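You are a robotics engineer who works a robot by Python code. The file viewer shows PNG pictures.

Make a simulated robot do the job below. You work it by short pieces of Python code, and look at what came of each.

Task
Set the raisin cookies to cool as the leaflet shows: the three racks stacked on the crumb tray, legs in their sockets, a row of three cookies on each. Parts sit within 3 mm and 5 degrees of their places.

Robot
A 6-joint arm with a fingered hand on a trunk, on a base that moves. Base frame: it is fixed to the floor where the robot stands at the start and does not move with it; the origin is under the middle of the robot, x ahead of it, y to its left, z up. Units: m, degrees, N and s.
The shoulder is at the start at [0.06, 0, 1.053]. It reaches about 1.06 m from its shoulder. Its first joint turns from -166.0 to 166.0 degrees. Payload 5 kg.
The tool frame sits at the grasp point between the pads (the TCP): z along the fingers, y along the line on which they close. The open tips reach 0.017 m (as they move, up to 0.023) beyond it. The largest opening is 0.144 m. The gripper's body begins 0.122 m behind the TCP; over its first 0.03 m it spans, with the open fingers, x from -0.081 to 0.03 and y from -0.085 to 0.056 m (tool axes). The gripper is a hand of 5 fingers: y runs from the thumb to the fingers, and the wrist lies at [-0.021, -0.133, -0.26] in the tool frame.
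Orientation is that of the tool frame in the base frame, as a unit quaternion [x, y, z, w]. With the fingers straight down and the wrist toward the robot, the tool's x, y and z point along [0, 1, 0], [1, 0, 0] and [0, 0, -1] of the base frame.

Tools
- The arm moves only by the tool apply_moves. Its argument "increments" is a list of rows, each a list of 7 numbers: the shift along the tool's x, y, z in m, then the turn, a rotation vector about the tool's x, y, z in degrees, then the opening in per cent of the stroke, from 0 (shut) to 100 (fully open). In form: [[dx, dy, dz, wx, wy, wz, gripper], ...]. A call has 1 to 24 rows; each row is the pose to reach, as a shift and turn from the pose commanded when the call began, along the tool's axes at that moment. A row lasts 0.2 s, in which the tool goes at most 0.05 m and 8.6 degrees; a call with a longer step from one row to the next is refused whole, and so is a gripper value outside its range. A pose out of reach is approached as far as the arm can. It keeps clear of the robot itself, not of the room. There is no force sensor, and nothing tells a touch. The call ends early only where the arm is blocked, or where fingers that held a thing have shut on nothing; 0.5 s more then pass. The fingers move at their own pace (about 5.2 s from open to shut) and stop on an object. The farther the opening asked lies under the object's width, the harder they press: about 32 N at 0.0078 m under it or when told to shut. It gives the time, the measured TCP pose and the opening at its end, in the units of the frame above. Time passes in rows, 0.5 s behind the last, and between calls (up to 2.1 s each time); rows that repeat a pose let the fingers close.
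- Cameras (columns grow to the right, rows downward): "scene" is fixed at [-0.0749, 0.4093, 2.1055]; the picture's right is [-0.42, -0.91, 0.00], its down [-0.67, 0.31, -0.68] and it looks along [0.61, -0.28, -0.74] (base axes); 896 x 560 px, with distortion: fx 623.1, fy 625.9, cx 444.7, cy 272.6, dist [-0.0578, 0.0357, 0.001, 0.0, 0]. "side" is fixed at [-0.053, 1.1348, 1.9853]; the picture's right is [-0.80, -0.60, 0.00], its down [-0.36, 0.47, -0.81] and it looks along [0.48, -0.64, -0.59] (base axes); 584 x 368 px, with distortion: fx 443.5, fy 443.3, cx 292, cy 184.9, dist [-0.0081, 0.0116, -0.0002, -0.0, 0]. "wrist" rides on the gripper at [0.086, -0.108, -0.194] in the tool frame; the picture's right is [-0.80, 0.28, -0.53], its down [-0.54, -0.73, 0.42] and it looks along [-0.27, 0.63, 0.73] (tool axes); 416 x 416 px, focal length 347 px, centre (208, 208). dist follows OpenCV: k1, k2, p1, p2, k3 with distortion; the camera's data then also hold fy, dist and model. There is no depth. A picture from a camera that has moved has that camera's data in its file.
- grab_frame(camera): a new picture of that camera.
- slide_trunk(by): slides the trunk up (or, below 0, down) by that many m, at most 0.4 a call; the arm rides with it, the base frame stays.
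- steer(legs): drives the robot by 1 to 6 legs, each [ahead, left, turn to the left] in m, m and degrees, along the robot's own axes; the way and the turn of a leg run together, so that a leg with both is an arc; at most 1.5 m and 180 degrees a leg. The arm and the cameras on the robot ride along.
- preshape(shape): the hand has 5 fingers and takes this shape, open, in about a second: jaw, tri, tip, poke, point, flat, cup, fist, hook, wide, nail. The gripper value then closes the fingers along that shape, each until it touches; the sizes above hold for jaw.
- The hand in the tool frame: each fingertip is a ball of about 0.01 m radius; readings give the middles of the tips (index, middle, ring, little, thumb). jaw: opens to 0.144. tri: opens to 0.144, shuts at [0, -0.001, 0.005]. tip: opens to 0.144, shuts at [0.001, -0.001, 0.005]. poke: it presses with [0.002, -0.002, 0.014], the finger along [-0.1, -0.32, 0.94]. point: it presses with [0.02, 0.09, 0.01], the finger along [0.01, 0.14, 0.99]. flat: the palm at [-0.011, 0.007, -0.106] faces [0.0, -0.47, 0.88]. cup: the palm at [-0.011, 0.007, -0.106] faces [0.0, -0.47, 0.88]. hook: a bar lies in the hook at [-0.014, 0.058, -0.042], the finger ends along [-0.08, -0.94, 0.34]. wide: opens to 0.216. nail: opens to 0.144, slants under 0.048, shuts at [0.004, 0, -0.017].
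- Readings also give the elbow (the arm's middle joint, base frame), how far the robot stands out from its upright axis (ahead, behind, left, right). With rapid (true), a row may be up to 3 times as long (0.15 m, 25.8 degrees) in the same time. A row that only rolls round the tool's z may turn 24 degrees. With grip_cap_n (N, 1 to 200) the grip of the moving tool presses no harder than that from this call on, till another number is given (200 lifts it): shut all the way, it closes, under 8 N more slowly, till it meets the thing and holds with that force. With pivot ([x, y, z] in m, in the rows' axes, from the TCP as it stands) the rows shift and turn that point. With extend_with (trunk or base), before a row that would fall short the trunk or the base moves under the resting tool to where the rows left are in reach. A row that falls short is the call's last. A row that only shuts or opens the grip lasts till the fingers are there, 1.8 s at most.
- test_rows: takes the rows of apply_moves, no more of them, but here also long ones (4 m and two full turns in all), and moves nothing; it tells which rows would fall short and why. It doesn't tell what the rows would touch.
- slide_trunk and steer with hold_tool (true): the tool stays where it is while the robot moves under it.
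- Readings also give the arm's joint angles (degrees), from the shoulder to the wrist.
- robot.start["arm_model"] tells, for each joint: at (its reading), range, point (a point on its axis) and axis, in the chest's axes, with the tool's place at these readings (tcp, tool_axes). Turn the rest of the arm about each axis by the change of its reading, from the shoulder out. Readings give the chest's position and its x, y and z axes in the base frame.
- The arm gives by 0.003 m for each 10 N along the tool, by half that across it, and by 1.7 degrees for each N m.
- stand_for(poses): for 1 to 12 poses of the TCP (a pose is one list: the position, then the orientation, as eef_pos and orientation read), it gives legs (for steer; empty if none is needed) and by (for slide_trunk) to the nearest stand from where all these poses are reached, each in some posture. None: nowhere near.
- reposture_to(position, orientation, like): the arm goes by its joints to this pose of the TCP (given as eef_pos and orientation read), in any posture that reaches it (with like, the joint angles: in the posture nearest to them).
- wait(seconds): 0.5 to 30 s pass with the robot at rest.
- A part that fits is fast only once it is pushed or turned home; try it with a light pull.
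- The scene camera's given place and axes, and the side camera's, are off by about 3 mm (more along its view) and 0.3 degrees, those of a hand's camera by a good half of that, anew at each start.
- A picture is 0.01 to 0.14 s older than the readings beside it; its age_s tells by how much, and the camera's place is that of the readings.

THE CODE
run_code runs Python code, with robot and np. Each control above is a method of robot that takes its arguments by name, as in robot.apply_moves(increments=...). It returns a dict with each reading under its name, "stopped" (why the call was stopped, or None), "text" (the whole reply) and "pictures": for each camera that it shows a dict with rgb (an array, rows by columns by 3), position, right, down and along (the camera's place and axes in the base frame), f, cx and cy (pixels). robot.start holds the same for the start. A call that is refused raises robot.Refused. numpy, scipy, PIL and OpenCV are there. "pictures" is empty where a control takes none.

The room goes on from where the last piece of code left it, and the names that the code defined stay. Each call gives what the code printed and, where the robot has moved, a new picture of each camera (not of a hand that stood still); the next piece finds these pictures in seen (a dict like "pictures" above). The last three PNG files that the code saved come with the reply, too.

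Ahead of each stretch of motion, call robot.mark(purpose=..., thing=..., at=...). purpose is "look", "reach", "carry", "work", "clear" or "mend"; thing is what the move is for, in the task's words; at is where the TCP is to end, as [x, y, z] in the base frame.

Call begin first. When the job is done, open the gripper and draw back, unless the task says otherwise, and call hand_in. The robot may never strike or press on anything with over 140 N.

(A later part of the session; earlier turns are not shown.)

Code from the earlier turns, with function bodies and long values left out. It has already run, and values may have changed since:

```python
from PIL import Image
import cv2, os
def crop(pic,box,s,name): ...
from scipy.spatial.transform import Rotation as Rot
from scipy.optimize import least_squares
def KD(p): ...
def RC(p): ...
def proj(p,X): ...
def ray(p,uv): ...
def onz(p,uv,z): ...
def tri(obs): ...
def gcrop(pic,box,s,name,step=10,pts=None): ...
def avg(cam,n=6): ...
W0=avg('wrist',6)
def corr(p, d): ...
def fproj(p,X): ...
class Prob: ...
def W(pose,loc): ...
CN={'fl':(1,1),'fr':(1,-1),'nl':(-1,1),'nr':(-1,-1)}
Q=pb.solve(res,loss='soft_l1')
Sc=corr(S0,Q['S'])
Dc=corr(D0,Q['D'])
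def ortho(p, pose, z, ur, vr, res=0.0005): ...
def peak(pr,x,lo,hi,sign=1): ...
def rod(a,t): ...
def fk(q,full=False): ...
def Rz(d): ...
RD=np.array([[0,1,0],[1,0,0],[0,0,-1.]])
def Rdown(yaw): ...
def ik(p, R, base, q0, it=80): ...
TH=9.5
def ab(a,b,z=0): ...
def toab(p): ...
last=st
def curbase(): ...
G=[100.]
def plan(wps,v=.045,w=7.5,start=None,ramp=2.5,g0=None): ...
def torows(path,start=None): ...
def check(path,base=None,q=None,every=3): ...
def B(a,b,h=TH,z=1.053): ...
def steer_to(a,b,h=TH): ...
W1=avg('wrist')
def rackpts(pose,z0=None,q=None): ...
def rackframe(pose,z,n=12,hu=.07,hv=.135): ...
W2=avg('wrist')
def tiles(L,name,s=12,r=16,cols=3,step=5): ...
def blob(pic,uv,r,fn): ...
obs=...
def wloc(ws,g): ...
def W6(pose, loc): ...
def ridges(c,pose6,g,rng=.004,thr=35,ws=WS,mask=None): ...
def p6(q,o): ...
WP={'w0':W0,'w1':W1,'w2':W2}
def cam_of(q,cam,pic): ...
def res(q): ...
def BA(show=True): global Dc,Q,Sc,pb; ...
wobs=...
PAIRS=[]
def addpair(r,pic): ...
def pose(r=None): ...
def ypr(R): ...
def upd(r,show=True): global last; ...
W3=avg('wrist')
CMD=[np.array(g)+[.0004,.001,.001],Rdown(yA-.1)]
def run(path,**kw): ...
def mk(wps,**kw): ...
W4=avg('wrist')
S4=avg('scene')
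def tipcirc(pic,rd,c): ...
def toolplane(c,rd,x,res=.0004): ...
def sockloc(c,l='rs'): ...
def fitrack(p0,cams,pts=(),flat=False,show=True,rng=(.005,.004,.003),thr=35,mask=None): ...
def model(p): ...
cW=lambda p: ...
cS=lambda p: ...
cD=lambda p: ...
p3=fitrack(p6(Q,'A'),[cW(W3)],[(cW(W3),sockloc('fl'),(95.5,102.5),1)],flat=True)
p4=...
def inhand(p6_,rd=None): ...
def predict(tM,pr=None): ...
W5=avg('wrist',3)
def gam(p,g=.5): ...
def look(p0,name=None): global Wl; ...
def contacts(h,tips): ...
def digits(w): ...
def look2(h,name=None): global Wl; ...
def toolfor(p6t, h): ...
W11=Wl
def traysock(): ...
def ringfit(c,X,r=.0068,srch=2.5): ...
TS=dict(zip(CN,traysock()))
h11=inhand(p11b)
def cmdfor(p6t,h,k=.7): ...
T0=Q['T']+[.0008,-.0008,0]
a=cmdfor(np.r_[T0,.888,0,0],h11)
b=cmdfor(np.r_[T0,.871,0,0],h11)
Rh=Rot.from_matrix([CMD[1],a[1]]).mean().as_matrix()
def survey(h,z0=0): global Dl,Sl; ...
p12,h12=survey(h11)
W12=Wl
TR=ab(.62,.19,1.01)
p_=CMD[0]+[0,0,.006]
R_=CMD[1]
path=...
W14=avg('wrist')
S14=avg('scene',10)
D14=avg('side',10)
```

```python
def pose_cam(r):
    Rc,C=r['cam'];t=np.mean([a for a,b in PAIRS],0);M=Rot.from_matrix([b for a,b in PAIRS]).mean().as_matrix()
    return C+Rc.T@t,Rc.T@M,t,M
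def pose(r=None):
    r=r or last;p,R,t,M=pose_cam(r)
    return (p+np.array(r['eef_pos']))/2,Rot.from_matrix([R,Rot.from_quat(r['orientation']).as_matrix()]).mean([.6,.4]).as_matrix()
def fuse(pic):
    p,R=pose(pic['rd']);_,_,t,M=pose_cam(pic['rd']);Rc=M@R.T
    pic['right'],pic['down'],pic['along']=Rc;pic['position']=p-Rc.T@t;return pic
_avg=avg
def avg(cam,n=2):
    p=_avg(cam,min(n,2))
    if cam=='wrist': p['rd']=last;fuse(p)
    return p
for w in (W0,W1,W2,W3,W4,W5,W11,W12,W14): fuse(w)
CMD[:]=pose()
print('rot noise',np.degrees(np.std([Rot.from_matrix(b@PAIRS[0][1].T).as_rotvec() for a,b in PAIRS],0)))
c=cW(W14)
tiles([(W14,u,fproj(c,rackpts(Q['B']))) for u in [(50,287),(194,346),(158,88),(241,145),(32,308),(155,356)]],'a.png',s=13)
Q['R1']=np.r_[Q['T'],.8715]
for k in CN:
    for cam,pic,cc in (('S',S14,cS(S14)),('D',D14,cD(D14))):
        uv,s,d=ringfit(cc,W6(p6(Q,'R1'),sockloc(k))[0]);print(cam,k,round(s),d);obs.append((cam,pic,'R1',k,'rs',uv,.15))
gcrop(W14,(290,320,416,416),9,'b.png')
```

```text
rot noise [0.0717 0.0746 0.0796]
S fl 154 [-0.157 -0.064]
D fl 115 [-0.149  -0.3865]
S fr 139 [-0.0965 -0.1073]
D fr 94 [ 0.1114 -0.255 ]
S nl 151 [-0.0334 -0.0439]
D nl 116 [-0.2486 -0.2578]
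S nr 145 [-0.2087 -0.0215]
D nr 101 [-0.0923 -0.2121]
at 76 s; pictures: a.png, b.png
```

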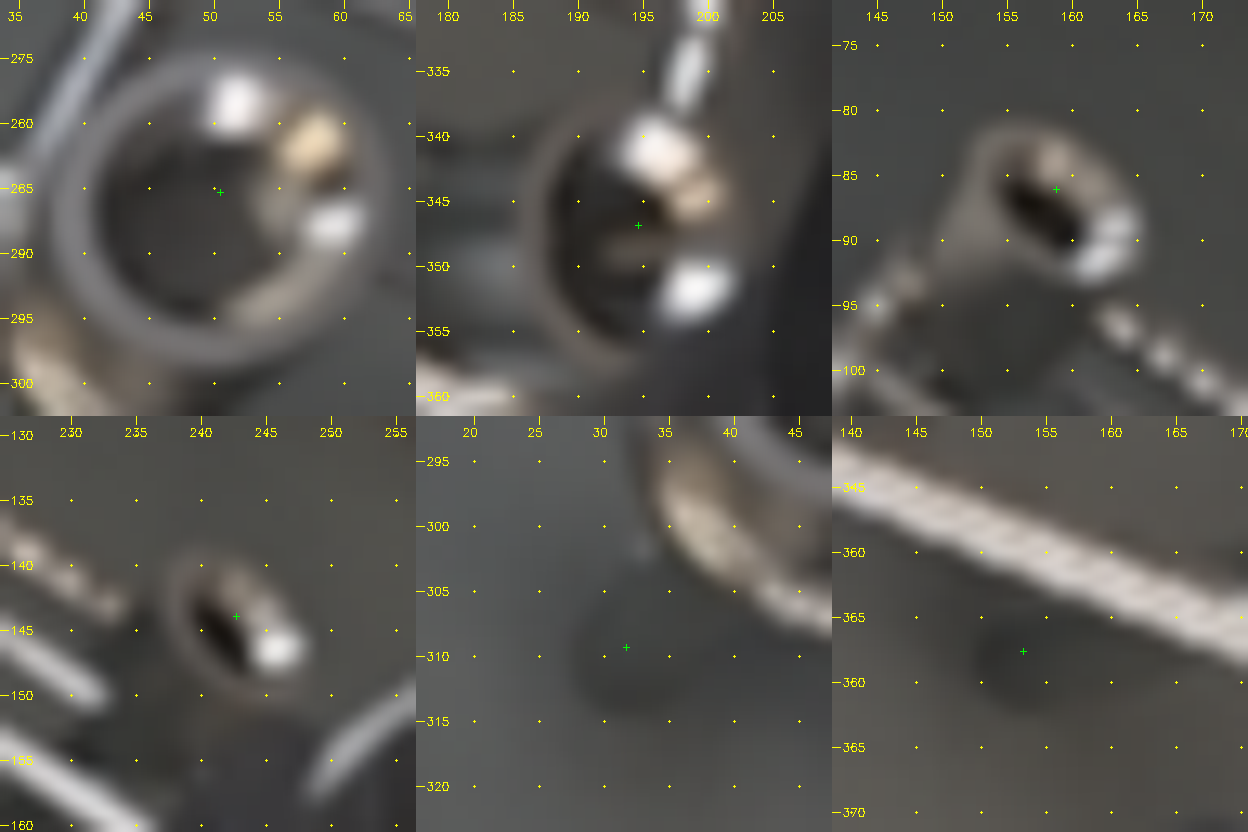

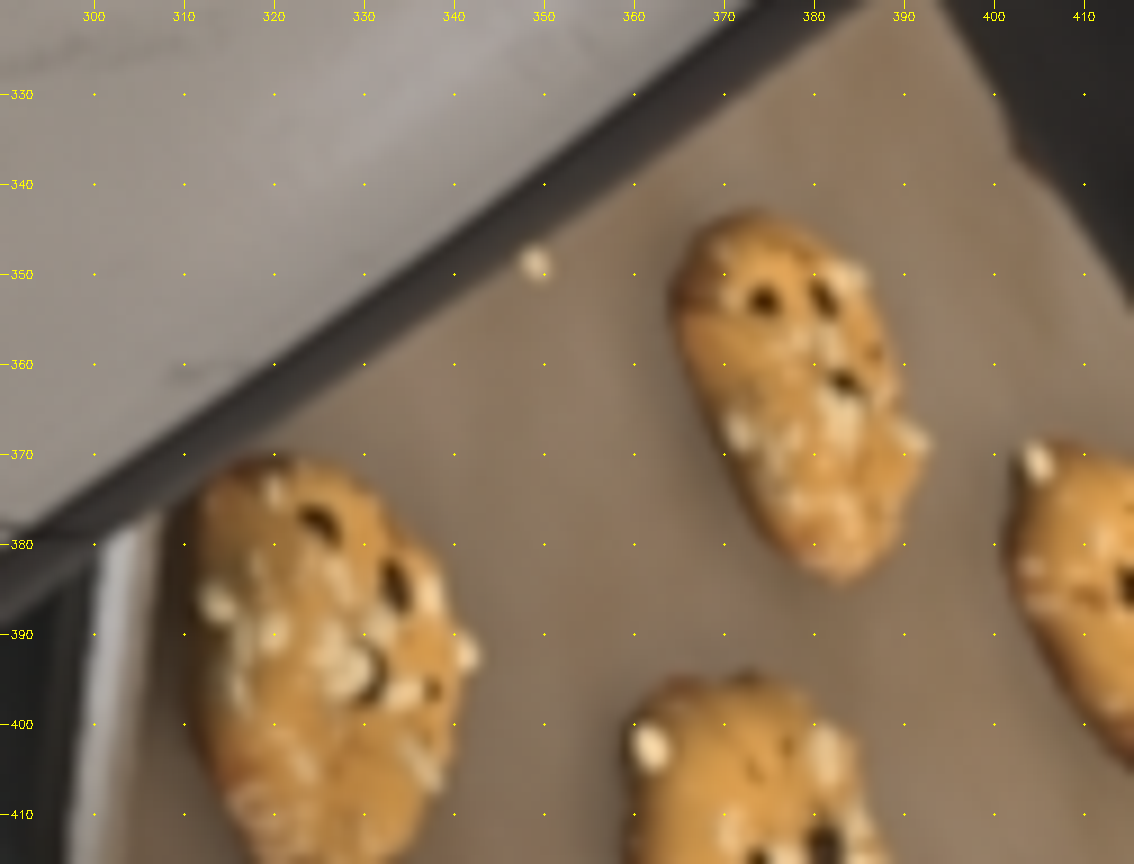

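```python
obs+=[('W',W14,'B','nr','rs',(50.5,286.6),.3),('W',W14,'B','fr','rs',(193.9,347.2),.4),('W',W14,'B','nl','rs',(158.6,87.2),.3),('W',W14,'B','fl','rs',(242.6,144.6),.3),
('W',W14,'B','nr','leg',(31.9,310.2),.6),('W',W14,'B','fr','leg',(153.2,358.5),.7),('W',W11,'T','fl','ts',(71.09,180.71),.25)]
Q['A3']=p3[:3].copy();Q['A4']=p4[:3].copy()
for k,w in dict(w3=W3,w4=W4,w11=W11,w12=W12,w14=W14).items(): WP[k]=w;w['key']=k;Q[k]=np.zeros(6)
for cam,pic,cc,o,ks in (('W',W3,cW(W3),'A3',['fl']),('W',W4,cW(W4),'A4',['fl','nl']),('S',S4,cS(S4),'A4',['fl','nl']),('W',W12,cW(W12),'R1',['fl'])):
    for k in ks:
        uv,s,d=ringfit(cc,W6(p6(Q,o),sockloc(k))[0]);print(o,k,round(s),d);obs.append((cam,pic,o,k,'rs',uv,.2))
uv,s,d=ringfit(cW(W4),TS['nr']);print(s,d);obs.append(('W',W4,'T','nr','ts',uv,.25))
for cam,pic,o,sg in (('W',W3,'A3',.5),('W',W4,'A4',.5),('W',W12,'R1',.5),('S',S14,'R1',.4)):
    wobs.append((cam,pic,o,ridges(cam_of(Q,cam,pic),p6(Q,o),Q['g']),sg))
BA()
ZT=Q['z'][0]
ims=[]
for c in (Sc,cW(W0),cW(W14),Dc):
    im,u,v=ortho(c,[0,0,np.radians(TH)],ZT+.007,(.65,.96),(-.86,-.55),.0005)
    for a in np.arange(.66,.96,.02):
        cv2.putText(im,'%.2f'%a,(0,int((.96-a)/.0005)),0,.35,(255,255,0),1)
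        for b in np.arange(-.84,-.55,.02): cv2.circle(im,(int(round((-.55-b)/.0005)),int(round((.96-a)/.0005))),1,(0,255,255),-1)
    for b in np.arange(-.84,-.55,.04): cv2.putText(im,'%.2f'%b,(int((-.55-b)/.0005)-15,12),0,.35,(255,255,0),1)
    ims.append(im)
Image.fromarray(np.vstack([np.hstack(ims[:2]),np.hstack(ims[2:])])).save('a.png')
```

```text
A3 fl 141 [0.1439 0.0494]
A4 fl 131 [-0.0584 -0.6068]
A4 nl 107 [ 0.1611 -0.9292]
A4 fl 151 [ 0.0044 -0.1683]
A4 nl 154 [-0.0873 -0.1837]
R1 fl 116 [ 0.4274 -0.1721]
175.45184326171875 [-0.6831 -0.7458]
S [ 0.0005 -0.0004 -0.0035 -0.0033  0.0001 -0.0015] [0.0018 0.0021 0.0017 0.0014 0.0011 0.0008]
D [-0.     -0.0021  0.0017  0.001   0.0008  0.0008] [0.0023 0.0025 0.002  0.0014 0.0014 0.0016]
W [-0.0005 -0.0004  0.0004 -0.001  -0.0006 -0.0016] [0.0014 0.0014 0.0014 0.0012 0.0011 0.0009]
T [0.7305 0.6112 0.1612] [0.0016 0.0014 0.0015]
A [0.5788 0.2271 0.1237] [0.0015 0.0014 0.001 ]
B [ 0.8233 -0.1825 -1.3221] [0.0016 0.0015 0.0017]
C [ 1.0838 -0.93    0.2198] [0.0024 0.0026 0.0043]
h [0.0609 0.126 ] [0.0001 0.0001]
z [0.8633 0.019  0.0803] [0.0016 0.0008 0.0006]
g [0.0232 0.0135 0.0667] [0.0001 0.     0.0006]
w0 [ 0.0001 -0.     -0.     -0.0002 -0.0002 -0.0002] [0.0004 0.0004 0.0004 0.0008 0.0008 0.0009]
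w1 [-0.0001  0.0002 -0.      0.0007  0.      0.0002] [0.0004 0.0004 0.0004 0.0009 0.0007 0.0008]
w2 [-0.0001 -0.0006  0.0004 -0.0003  0.0001  0.0002] [0.0003 0.0004 0.0004 0.0008 0.0008 0.0008]
R1 [0.7308 0.6112 0.16   0.8712] [0.0015 0.0014 0.0011 0.0017]
A3 [0.5823 0.2281 0.1242] [0.0015 0.0015 0.0017]
A4 [ 0.5902  0.2068 -0.1074] [0.0015 0.0014 0.0018]
w3 [-0.0001  0.0001  0.0002  0.0001 -0.      0.0001] [0.0004 0.0004 0.0004 0.0009 0.0009 0.0009]
w4 [ 0.0001  0.0002  0.0003  0.0005 -0.0005  0.    ] [0.0003 0.0003 0.0004 0.0009 0.0009 0.0008]
w11 [-0.0001 -0.0002 -0.0001 -0.0003  0.0002 -0.0001] [0.0004 0.0004 0.0004 0.0009 0.0008 0.0009]
w12 [ 0.0002  0.0002 -0.0003 -0.0002  0.0004 -0.0002] [0.0004 0.0004 0.0005 0.0008 0.0009 0.0008]
w14 [ 0.0001 -0.0001 -0.0005 -0.0002 -0.0001 -0.0001] [0.0003 0.0004 0.0006 0.0008 0.0008 0.0009]
rms 0.43492102248144193
at 76 s; pictures: a.png
```

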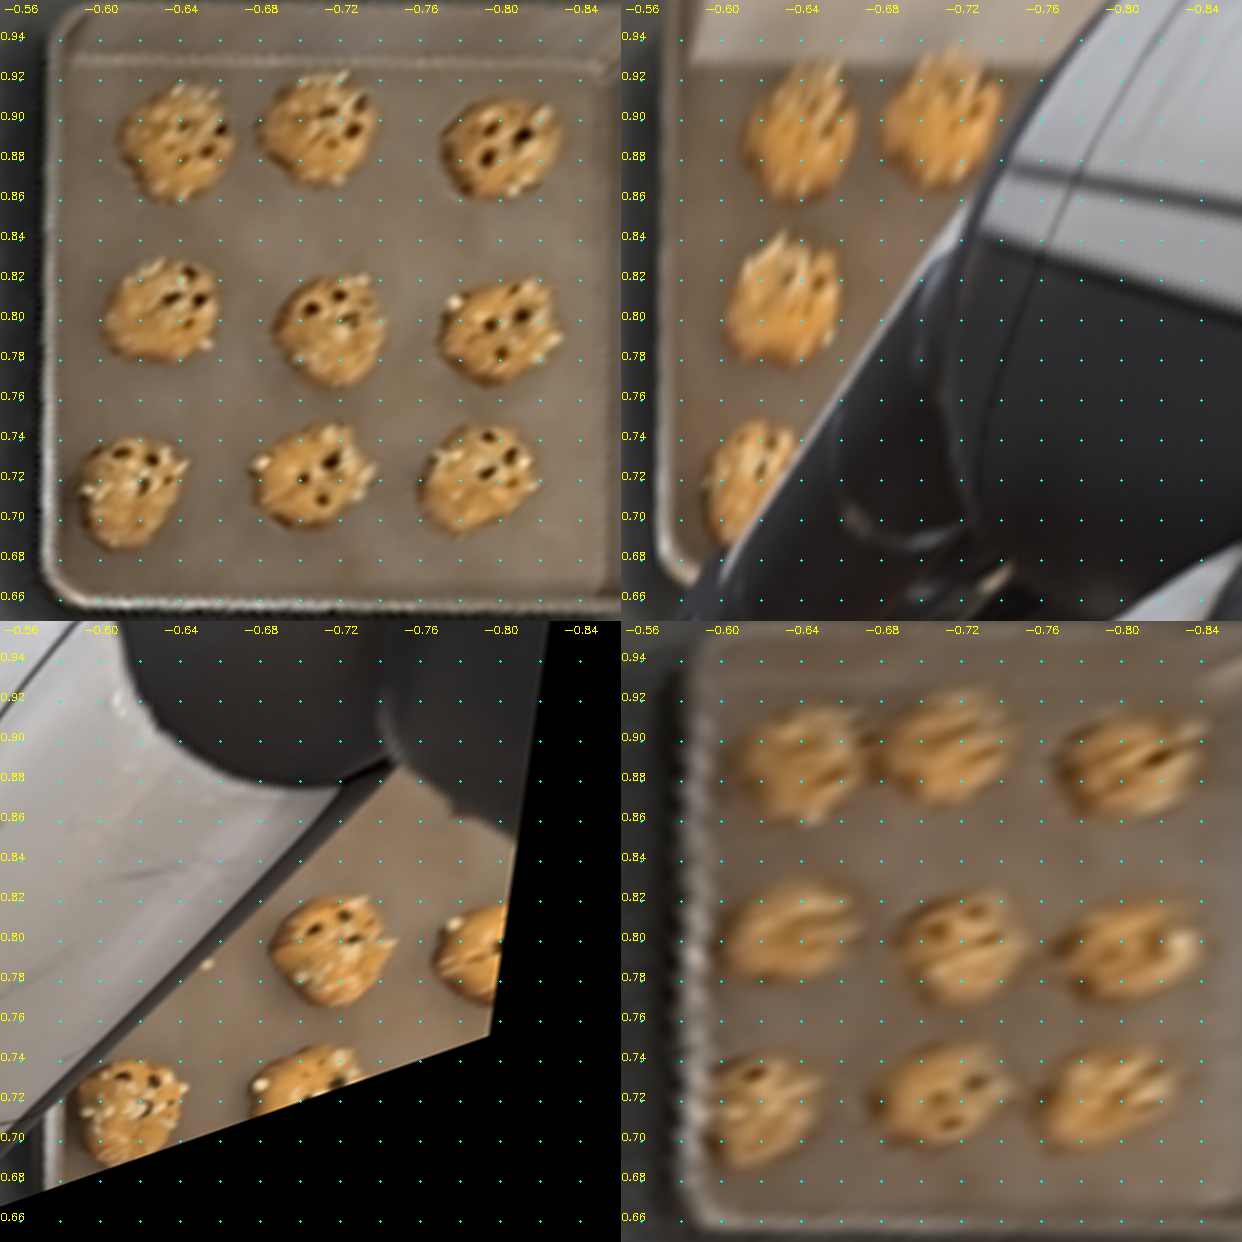

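```python
CK={7:(.713,-.614),8:(.720,-.704),9:(.720,-.788),4:(.804,-.630),5:(.795,-.715),6:(.793,-.798),1:(.887,-.638),2:(.894,-.708),3:(.886,-.799)}
path=mk([(ab(.70,-.53,.985),-5,43),(ab(*CK[7],.915),-12,43)],v=.032,g0=43)
check(path,every=4)
run(path);print(last['fingertips'])
W15=avg('wrist')
gcrop(W15,(0,100,316,416),4,'a.png',step=20,pts=tipcirc(W15,last,cW(W15)))
```

```text
0 [ 0.679 -0.357  1.01 ] [ -3.  -7.   0. 122. -13.  33.  -1.] dq 2 e 0.0
4 [ 0.692 -0.467  0.999] [ 10.  -3.   0. 120.  -7.  31.  -9.] dq 3 e 0.0
8 [ 0.707 -0.574  0.958] [ 21.   5.   0. 116.  -2.  25. -12.] dq 3 e 0.0
11 [ 0.713 -0.614  0.915] [ 24.  12.   0. 115.   1.  19. -12.] dq 1 e 0.0
t 80.8 stop None pos [ 0.8053 -0.4883  0.9145] read-pos [ 0.6 -0.1  0.8] ypr [-11.85  -0.01   0.29] w 0.0611 q [ 24.  12.   0. 115.   3.  18. -14.] base [0.1627, -0.3737, 9.7]
miss mm [ 0.7 -0.4 -0.5] deg [ 0.28 -0.07  0.15]
[[0.0119, 0.0411, 0.0063], [-0.0117, 0.0413, 0.0054], [-0.0338, -0.0095, -0.0785], [-0.0512, -0.0118, -0.0882], [-0.0005, -0.0419, 0.0046]]
at 81 s; pictures: scene, wrist, side, a.png
```

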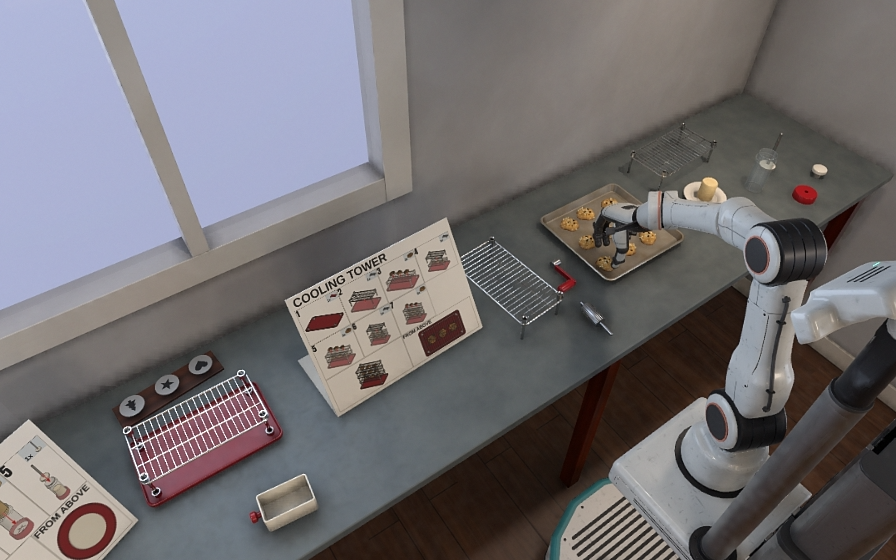

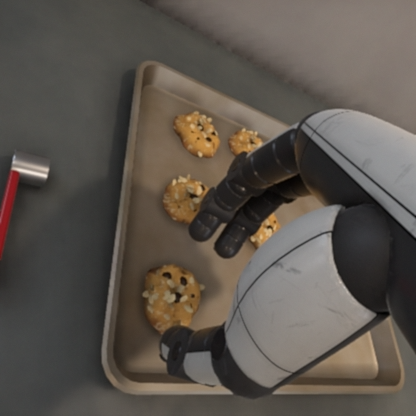

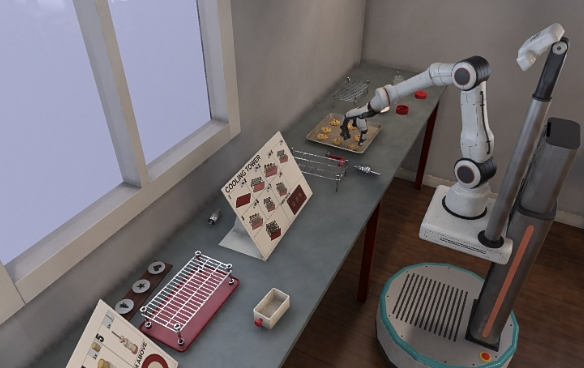

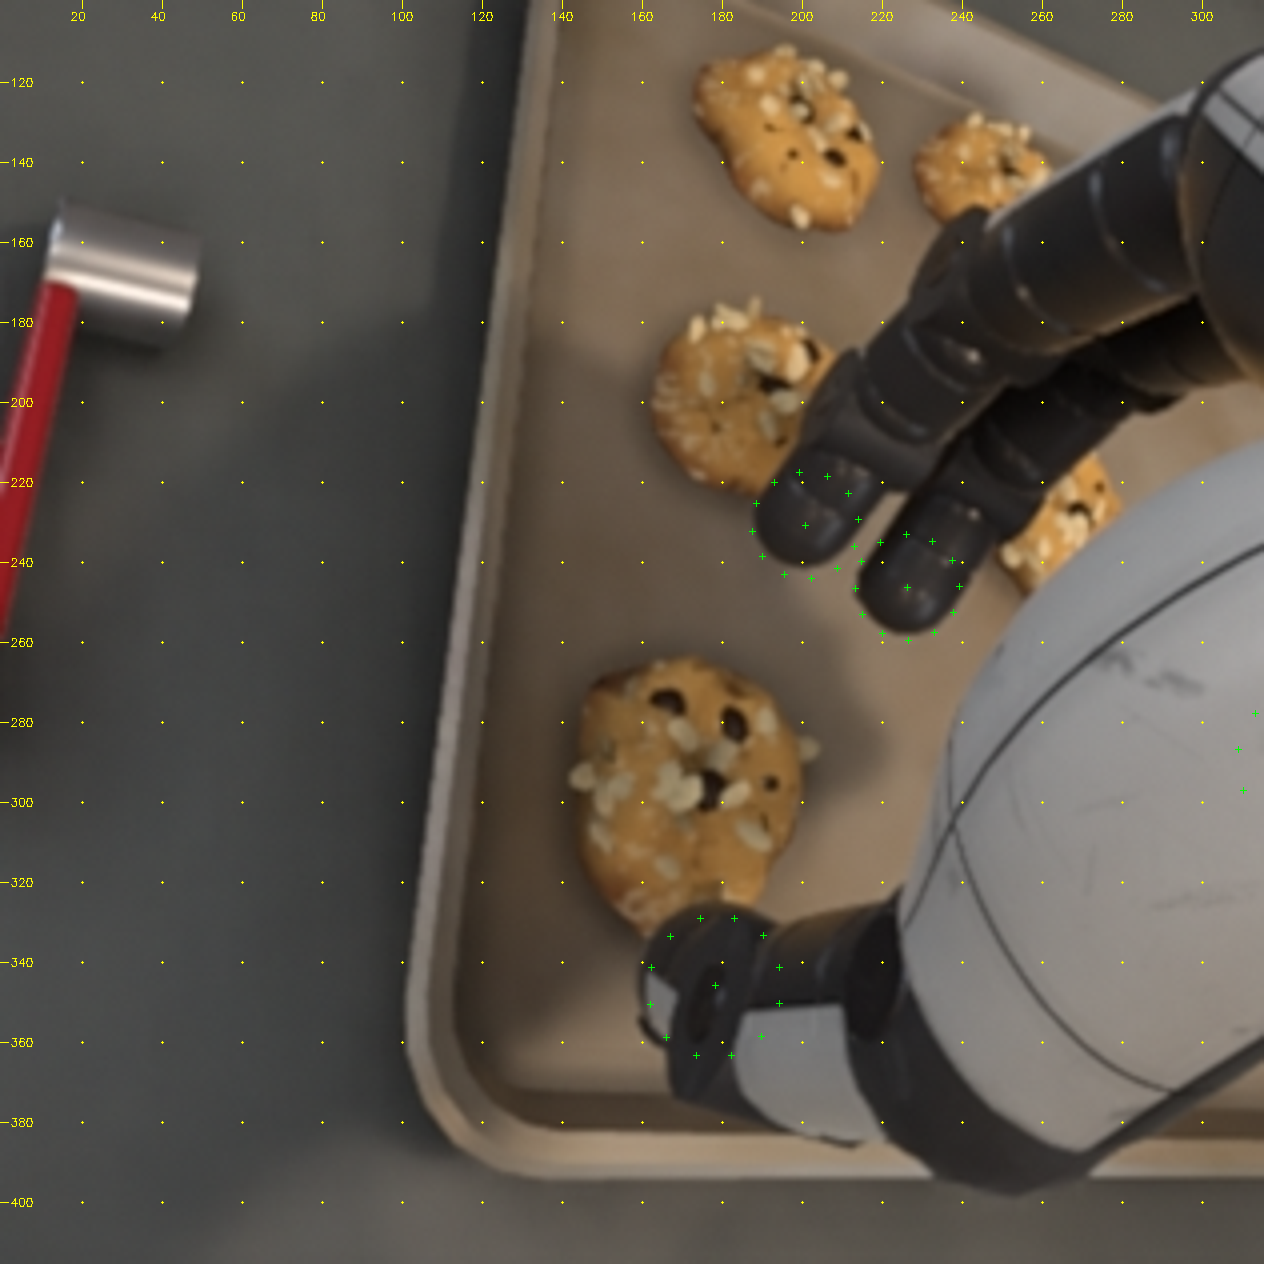

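```python
for a,b in [((166.5,274.5),(325,377.7)),((183,280.5),(333.5,384.5)),((177.5,297),(331,395)),((192.3,295.3),(337.6,396.3)),((201.5,286.5),(341.5,392)),((145,294),(313.7,386.7))]:
    X,e=tri([(cW(W15),a),(cW(W14),b)]);print(toab(X),e)
def ck_ortho(c,ctr,z,yaw=TH,half=.045,res=.00025,R=.026):
    im,u,v=ortho(c,[ctr[0],ctr[1],np.radians(yaw)],z,(-half,half),(-half,half),res);n=int(round(half/res));im=im.copy()
    cv2.circle(im,(n,n),int(R/res),(0,255,0),1);cv2.drawMarker(im,(n,n),(0,255,0),0,8);return im
Image.fromarray(np.vstack([np.hstack([ck_ortho(c,ab(*CK[7]),z) for c in (cW(W15),cW(W14),Sc)]) for z in (.866,.870,.877)])).save('a.png')
```

```text
[ 0.7308 -0.6076  0.8738] [0.0001, 0.0001]
[ 0.7277 -0.6212  0.8755] [0.0, 0.0]
[ 0.7134 -0.6154  0.8777] [0.0002, 0.0002]
[ 0.7171 -0.6296  0.8752] [0.0001, 0.0001]
[ 0.7264 -0.6405  0.8714] [0.0001, 0.0001]
[ 0.7141 -0.5916  0.8722] [0.0002, 0.0002]
at 81 s; pictures: a.png
```

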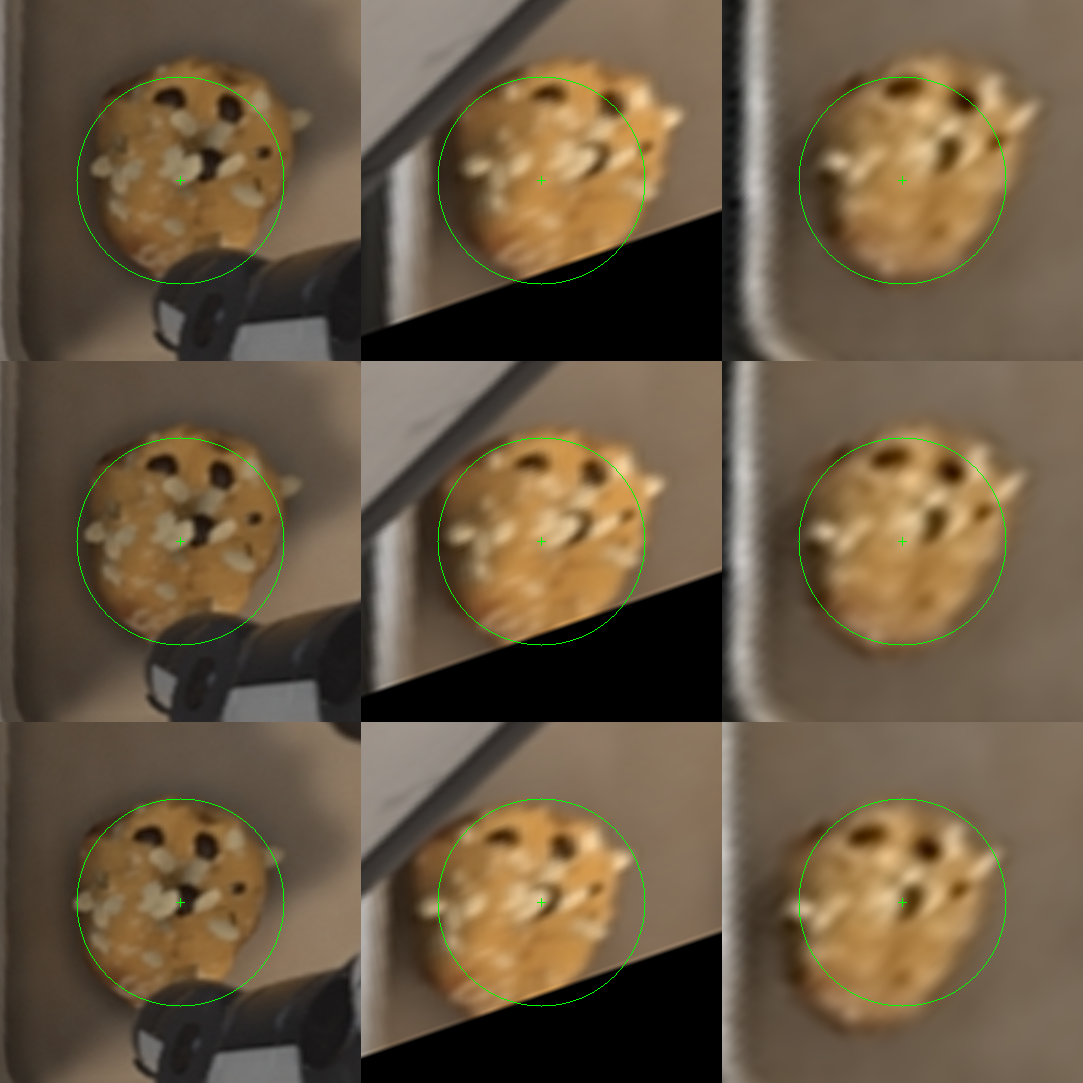

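```python
def Rp(yaw,pitch=0,roll=0): return Rot.from_euler('ZYX',[yaw,pitch,roll],degrees=True).as_matrix()@RD
R_=Rp(-12,-.8);g=ab(.7135,-.6135,.880)-R_[:,1]*.001
robot.mark(purpose='reach',thing='raisin cookie',at=g.tolist())
path=mk([(g,R_,None)],v=.014)+[(g,R_,15.)]*3
run(path,grip_cap_n=4);print(last['fingertips'])
W16=avg('wrist')
def ckview(w,name='a.png'): gcrop(gam(w,.75),(130,200,290,390),6,name)
ckview(W16)
```

```text
t 83.4 stop None pos [ 0.8048 -0.4869  0.8826] read-pos [ 0.5  0.  -0.2] ypr [-12.22  -0.46   0.16] w 0.038 q [ 24.  14.   0. 117.   4.  12. -12.] base [0.1627, -0.3737, 9.7]
miss mm [0.8 0.2 2.7] deg [ 0.23  0.29 -0.22]
[[0.0135, 0.0264, 0.0061], [-0.0114, 0.0277, 0.0054], [-0.0353, -0.0098, -0.0864], [-0.051, -0.0095, -0.0949], [0.0004, -0.0335, 0.004]]
at 83 s; pictures: scene, wrist, side, a.png
```

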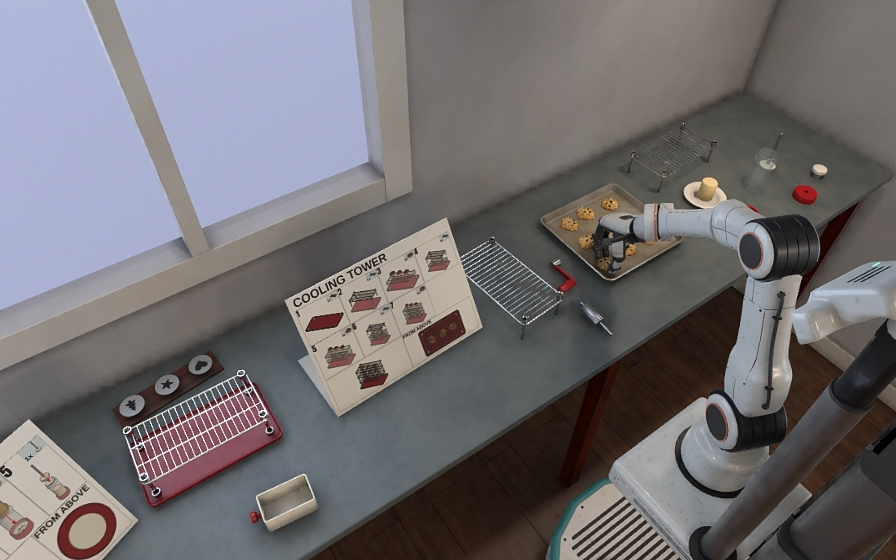

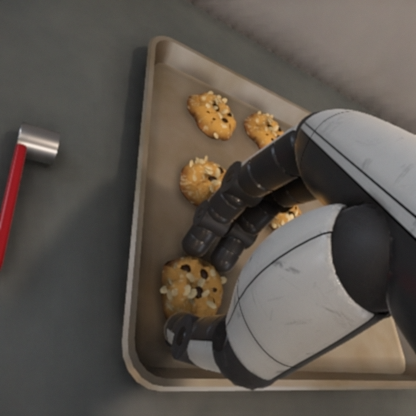

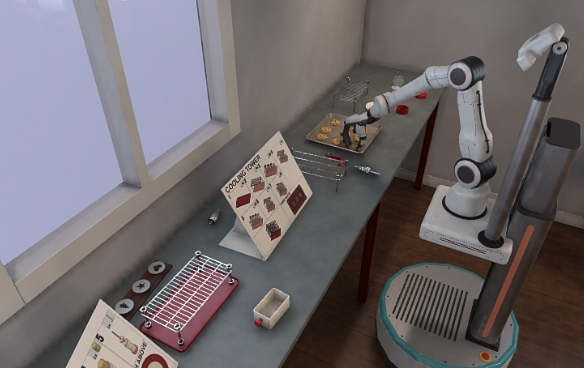

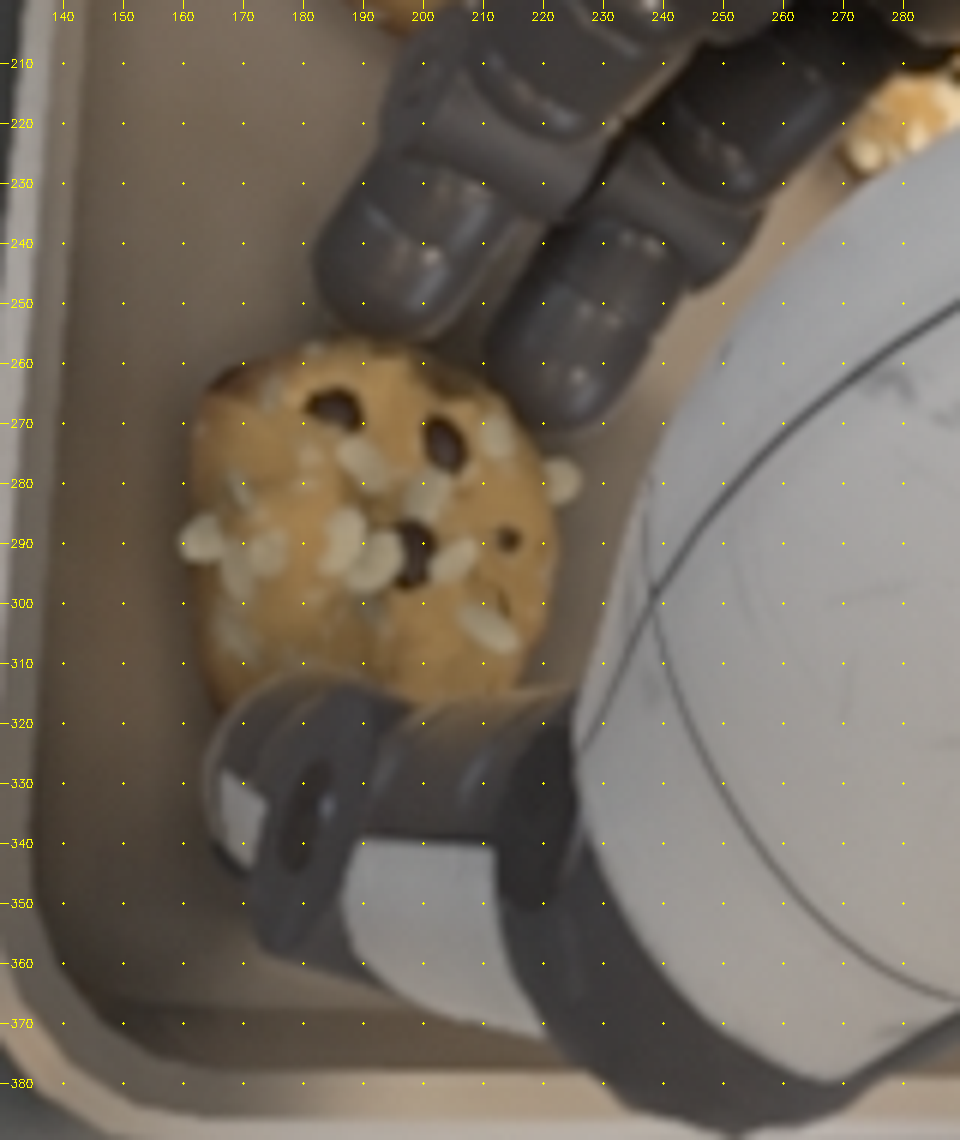

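```python
robot.mark(purpose='carry',thing='raisin cookie',at=W(Q['R1'],[0,.078,.955])[0].tolist())
run(mk([(CMD[0]+[0,0,.012],None,None)],v=.005));print(last['fingertips'])
W17=avg('wrist');ckview(W17)
```

```text
t 84.9 stop None pos [ 0.8051 -0.4865  0.8919] read-pos [-0.6  0.3  0.1] ypr [-12.19  -0.47   0.16] w 0.0337 q [ 24.  13.   0. 117.   3.  14. -12.] base [0.1627, -0.3737, 9.7]
miss mm [ 1.1  0.6 -0.1] deg [ 0.23  0.28 -0.19]
[[0.0108, 0.0228, 0.0052], [-0.0123, 0.0258, 0.005], [-0.0344, -0.0079, -0.0872], [-0.052, -0.0096, -0.0962], [0.0002, -0.0297, 0.0037]]
at 85 s; pictures: scene, wrist, side, a.png
```

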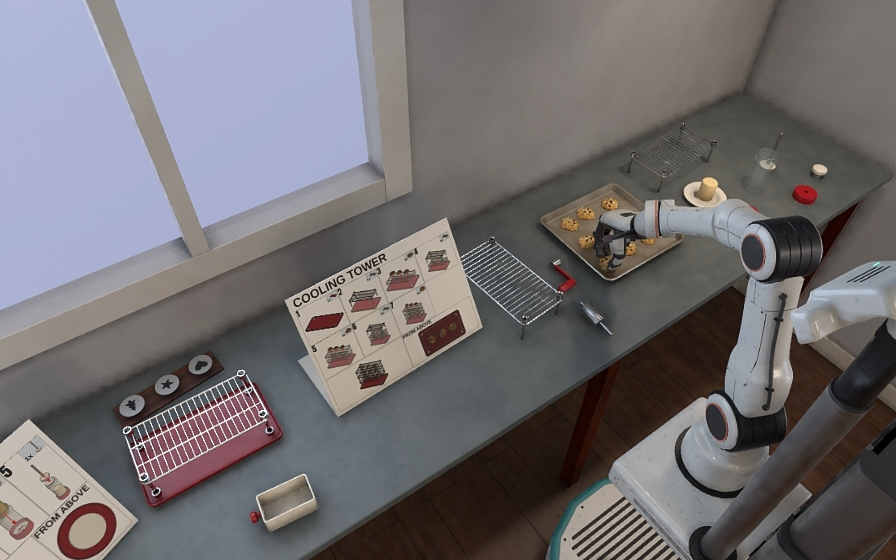

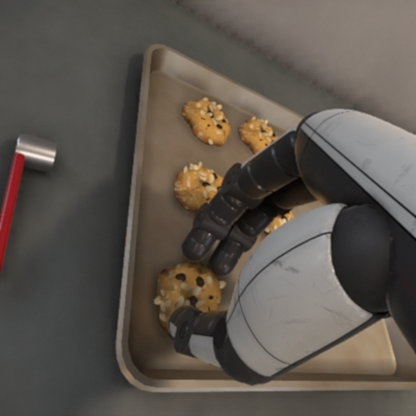

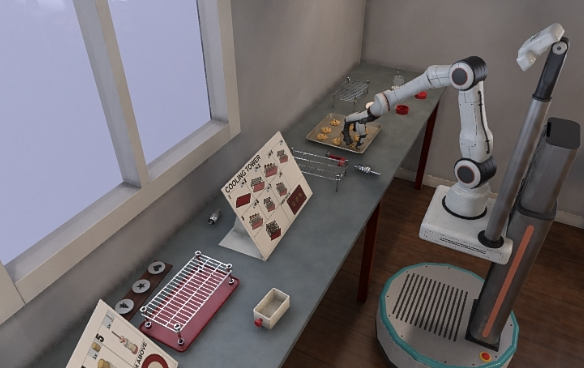

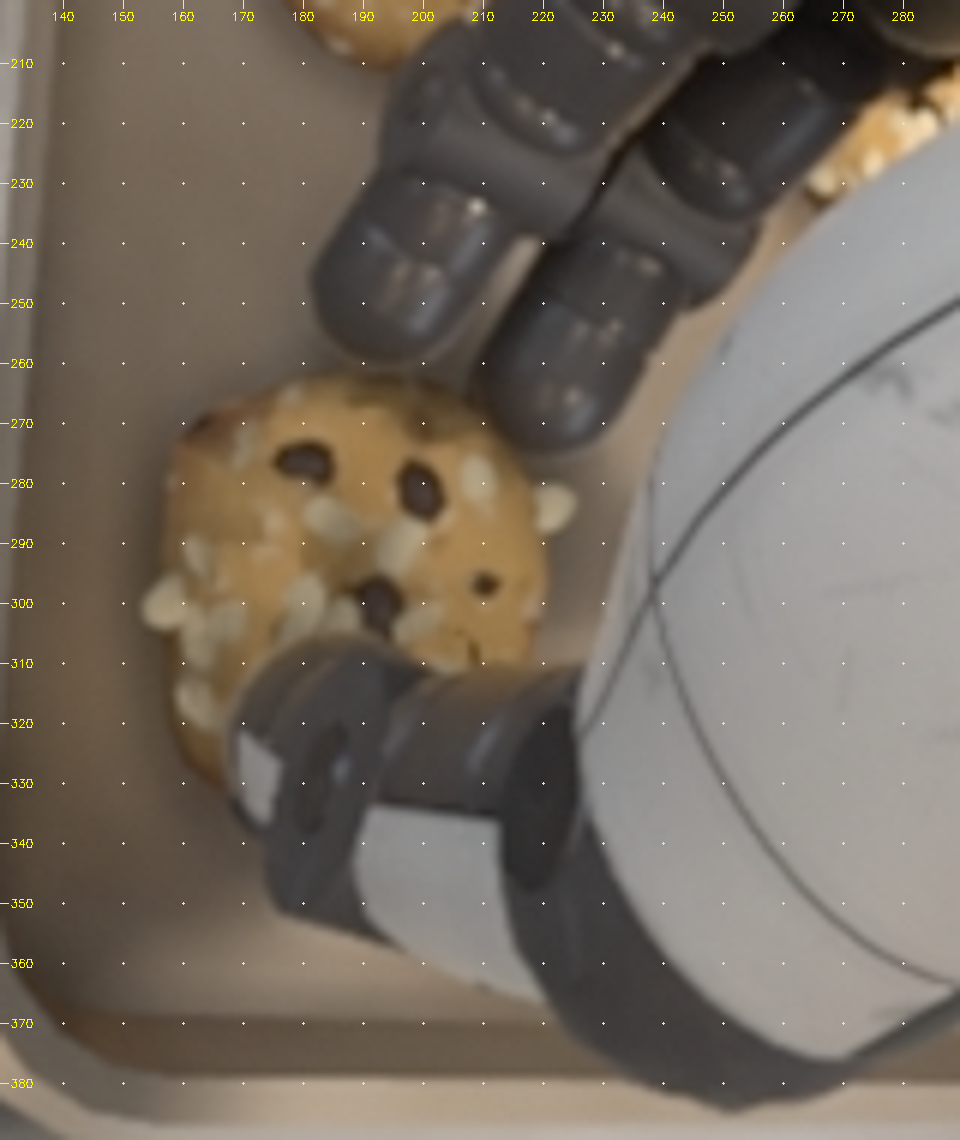

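```python
F15=np.array([(166.5,274.5),(183,280.5),(177.5,297),(192.3,295.3),(201.5,286.5),(145,294)])
F14=np.array([(325,377.7),(333.5,384.5),(331,395),(337.6,396.3),(341.5,392),(313.7,386.7)])
FX=np.array([tri([(cW(W15),a),(cW(W14),b)])[0] for a,b in zip(F15,F14)]);c0=ab(.7135,-.6135,.866)
for w,F in ((W16,[(185.3,267.8),(203.7,273.8),(198.3,292),(214.3,289.5),(223,279.5),(163,289)]),(W17,[(180.3,276.5),(199.5,281),(192.5,300),(210.3,297),(222,284),(157,300)])):
    c=cW(w);s=least_squares(lambda x:(fproj(c,c0+x[:3]+Rot.from_rotvec(x[3:]).apply(FX-c0))-F).ravel(),np.zeros(6),x_scale=1e-3)
    print((Rz(-12).T@s.x[:3]*1e3).round(1),np.degrees(Rz(-12).T@s.x[3:]).round(1),s.fun.round(1))
    p,R=pose(w['rd']);T=p+np.array(w['rd']['fingertips'])[[0,1,4]]@R.T
    print((Rot.from_rotvec(s.x[3:]).inv().apply(T-c0-s.x[:3])@Rz(-12)*1e3).round(1))
# sheet floor edge: left and near inner edges
Image.fromarray(np.hstack([ortho(dict(c,rgb=gam(c,.7)),[0,0,np.radians(TH)],.866,(.62,.97),(-.70,-.55),.0004)[0] for c in (cW(W15),cW(W0),Sc)])).save('a.png')
```

```text
[-2.6 -1.4 -3.6] [-1.8 -2.   0.6] [ 0.2 -0.2 -0.3 -0.3  0.  -0.1 -0.3 -0.   0.3  0.3  0.1  0.3]
[[ 29.4  14.4  13.9]
 [ 30.4 -10.5  13.7]
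 [-30.6   2.   17.1]]
[-4.4 -4.1 -2.3] [-10.4 -11.3   2.3] [ 0.1 -0.3 -0.4 -0.1 -0.   0.7  0.1 -0.8  0.1  0.5  0.2 -0. ]
[[ 31.9  10.5  19.8]
 [ 33.5 -12.3  15.3]
 [-20.    1.3  29.3]]
at 85 s; pictures: a.png
```

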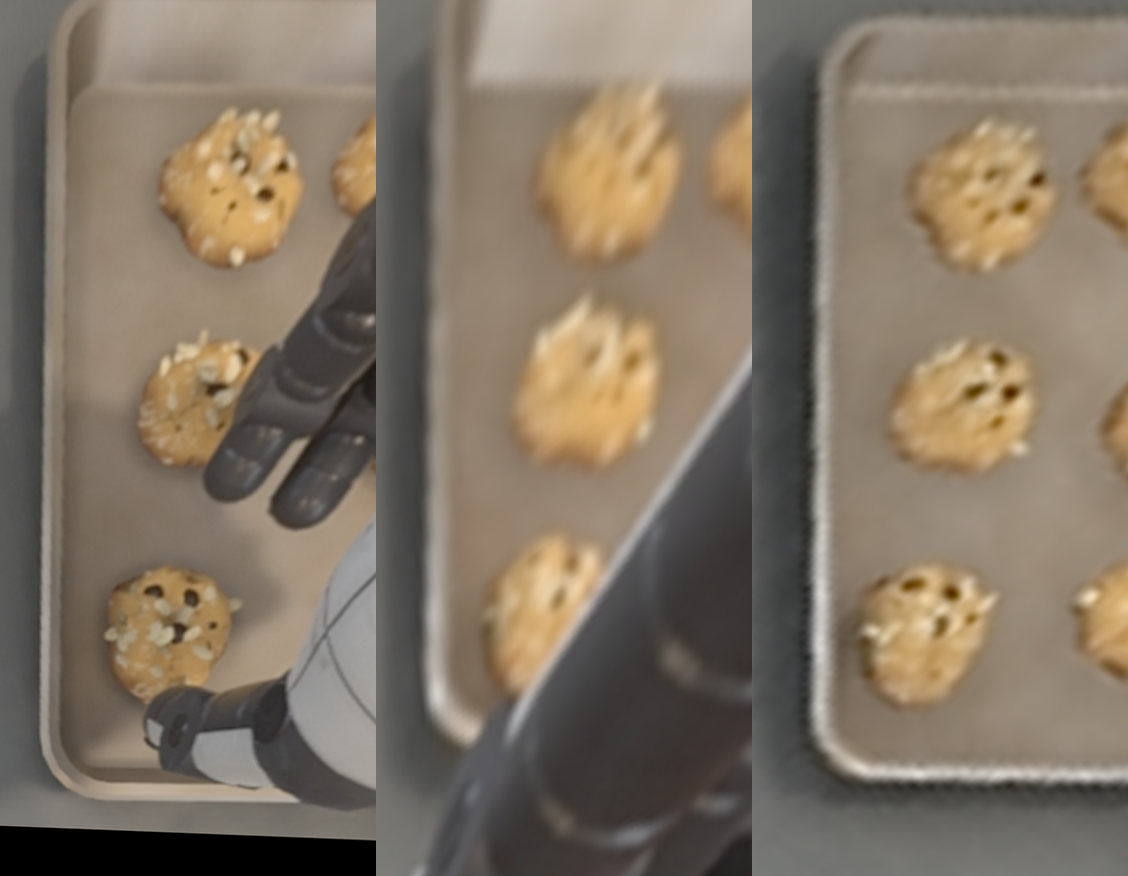

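```python
h=ab(.712,-.612,.905)
robot.mark(purpose='mend',thing='raisin cookie',at=h.tolist())
p_=CMD[0]-[0,0,.004];R_=CMD[1]
path=[(p_,R_,40.),(p_,R_,41.)]+plan([(h,Rdown(-12),41)],v=.012,start=(p_,R_),g0=41)
run(path)
upd(robot.preshape(shape='nail'));G[0]=100.;print(last['fingertips'])
run([(*CMD,42.)]*2);print(last['fingertips'])
W18=avg('wrist');S18=avg('scene')
gcrop(gam(W18,.75),(110,160,300,400),5,'a.png',pts=tipcirc(W18,last,cW(W18)))
gcrop(gam(S18,.75),(570,195,670,290),10,'b.png')
```

```text
t 87.2 stop None pos [ 0.8042 -0.4857  0.9045] read-pos [-0.1  0.4 -0.7] ypr [-12.34  -0.     0.25] w 0.0592 q [ 24.  12.   0. 116.   1.  17. -11.] base [0.1627, -0.3737, 9.7]
miss mm [ 1.   0.4 -0.5] deg [ 0.24 -0.05 -0.34]
t 88.1 stop None pos [ 0.8044 -0.4857  0.9044] read-pos [-0.2  0.3 -0.7] ypr [-12.33  -0.     0.24] w 0.1311 q [ 24.  12.   0. 116.   1.  17. -11.] base [0.1627, -0.3737, 9.7]
[[0.0005, 0.0803, 0.0038], [-0.0124, -0.005, -0.0638], [-0.035, -0.0102, -0.0784], [-0.0522, -0.0119, -0.0885], [-0.0004, -0.0819, 0.0027]]
t 90.9 stop None pos [ 0.8044 -0.4857  0.9043] read-pos [-0.2  0.4 -0.7] ypr [-12.26  -0.04   0.22] w 0.0626 q [ 24.  12.   0. 116.   1.  17. -11.] base [0.1627, -0.3737, 9.7]
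miss mm [ 1.1  0.4 -0.7] deg [ 0.2  -0.08 -0.26]
[[0.0002, 0.0391, -0.004], [-0.0134, -0.005, -0.0681], [-0.0349, -0.0099, -0.079], [-0.0508, -0.0117, -0.0873], [-0.0003, -0.0411, -0.0027]]
at 91 s; pictures: scene, wrist, side, a.png, b.png
```

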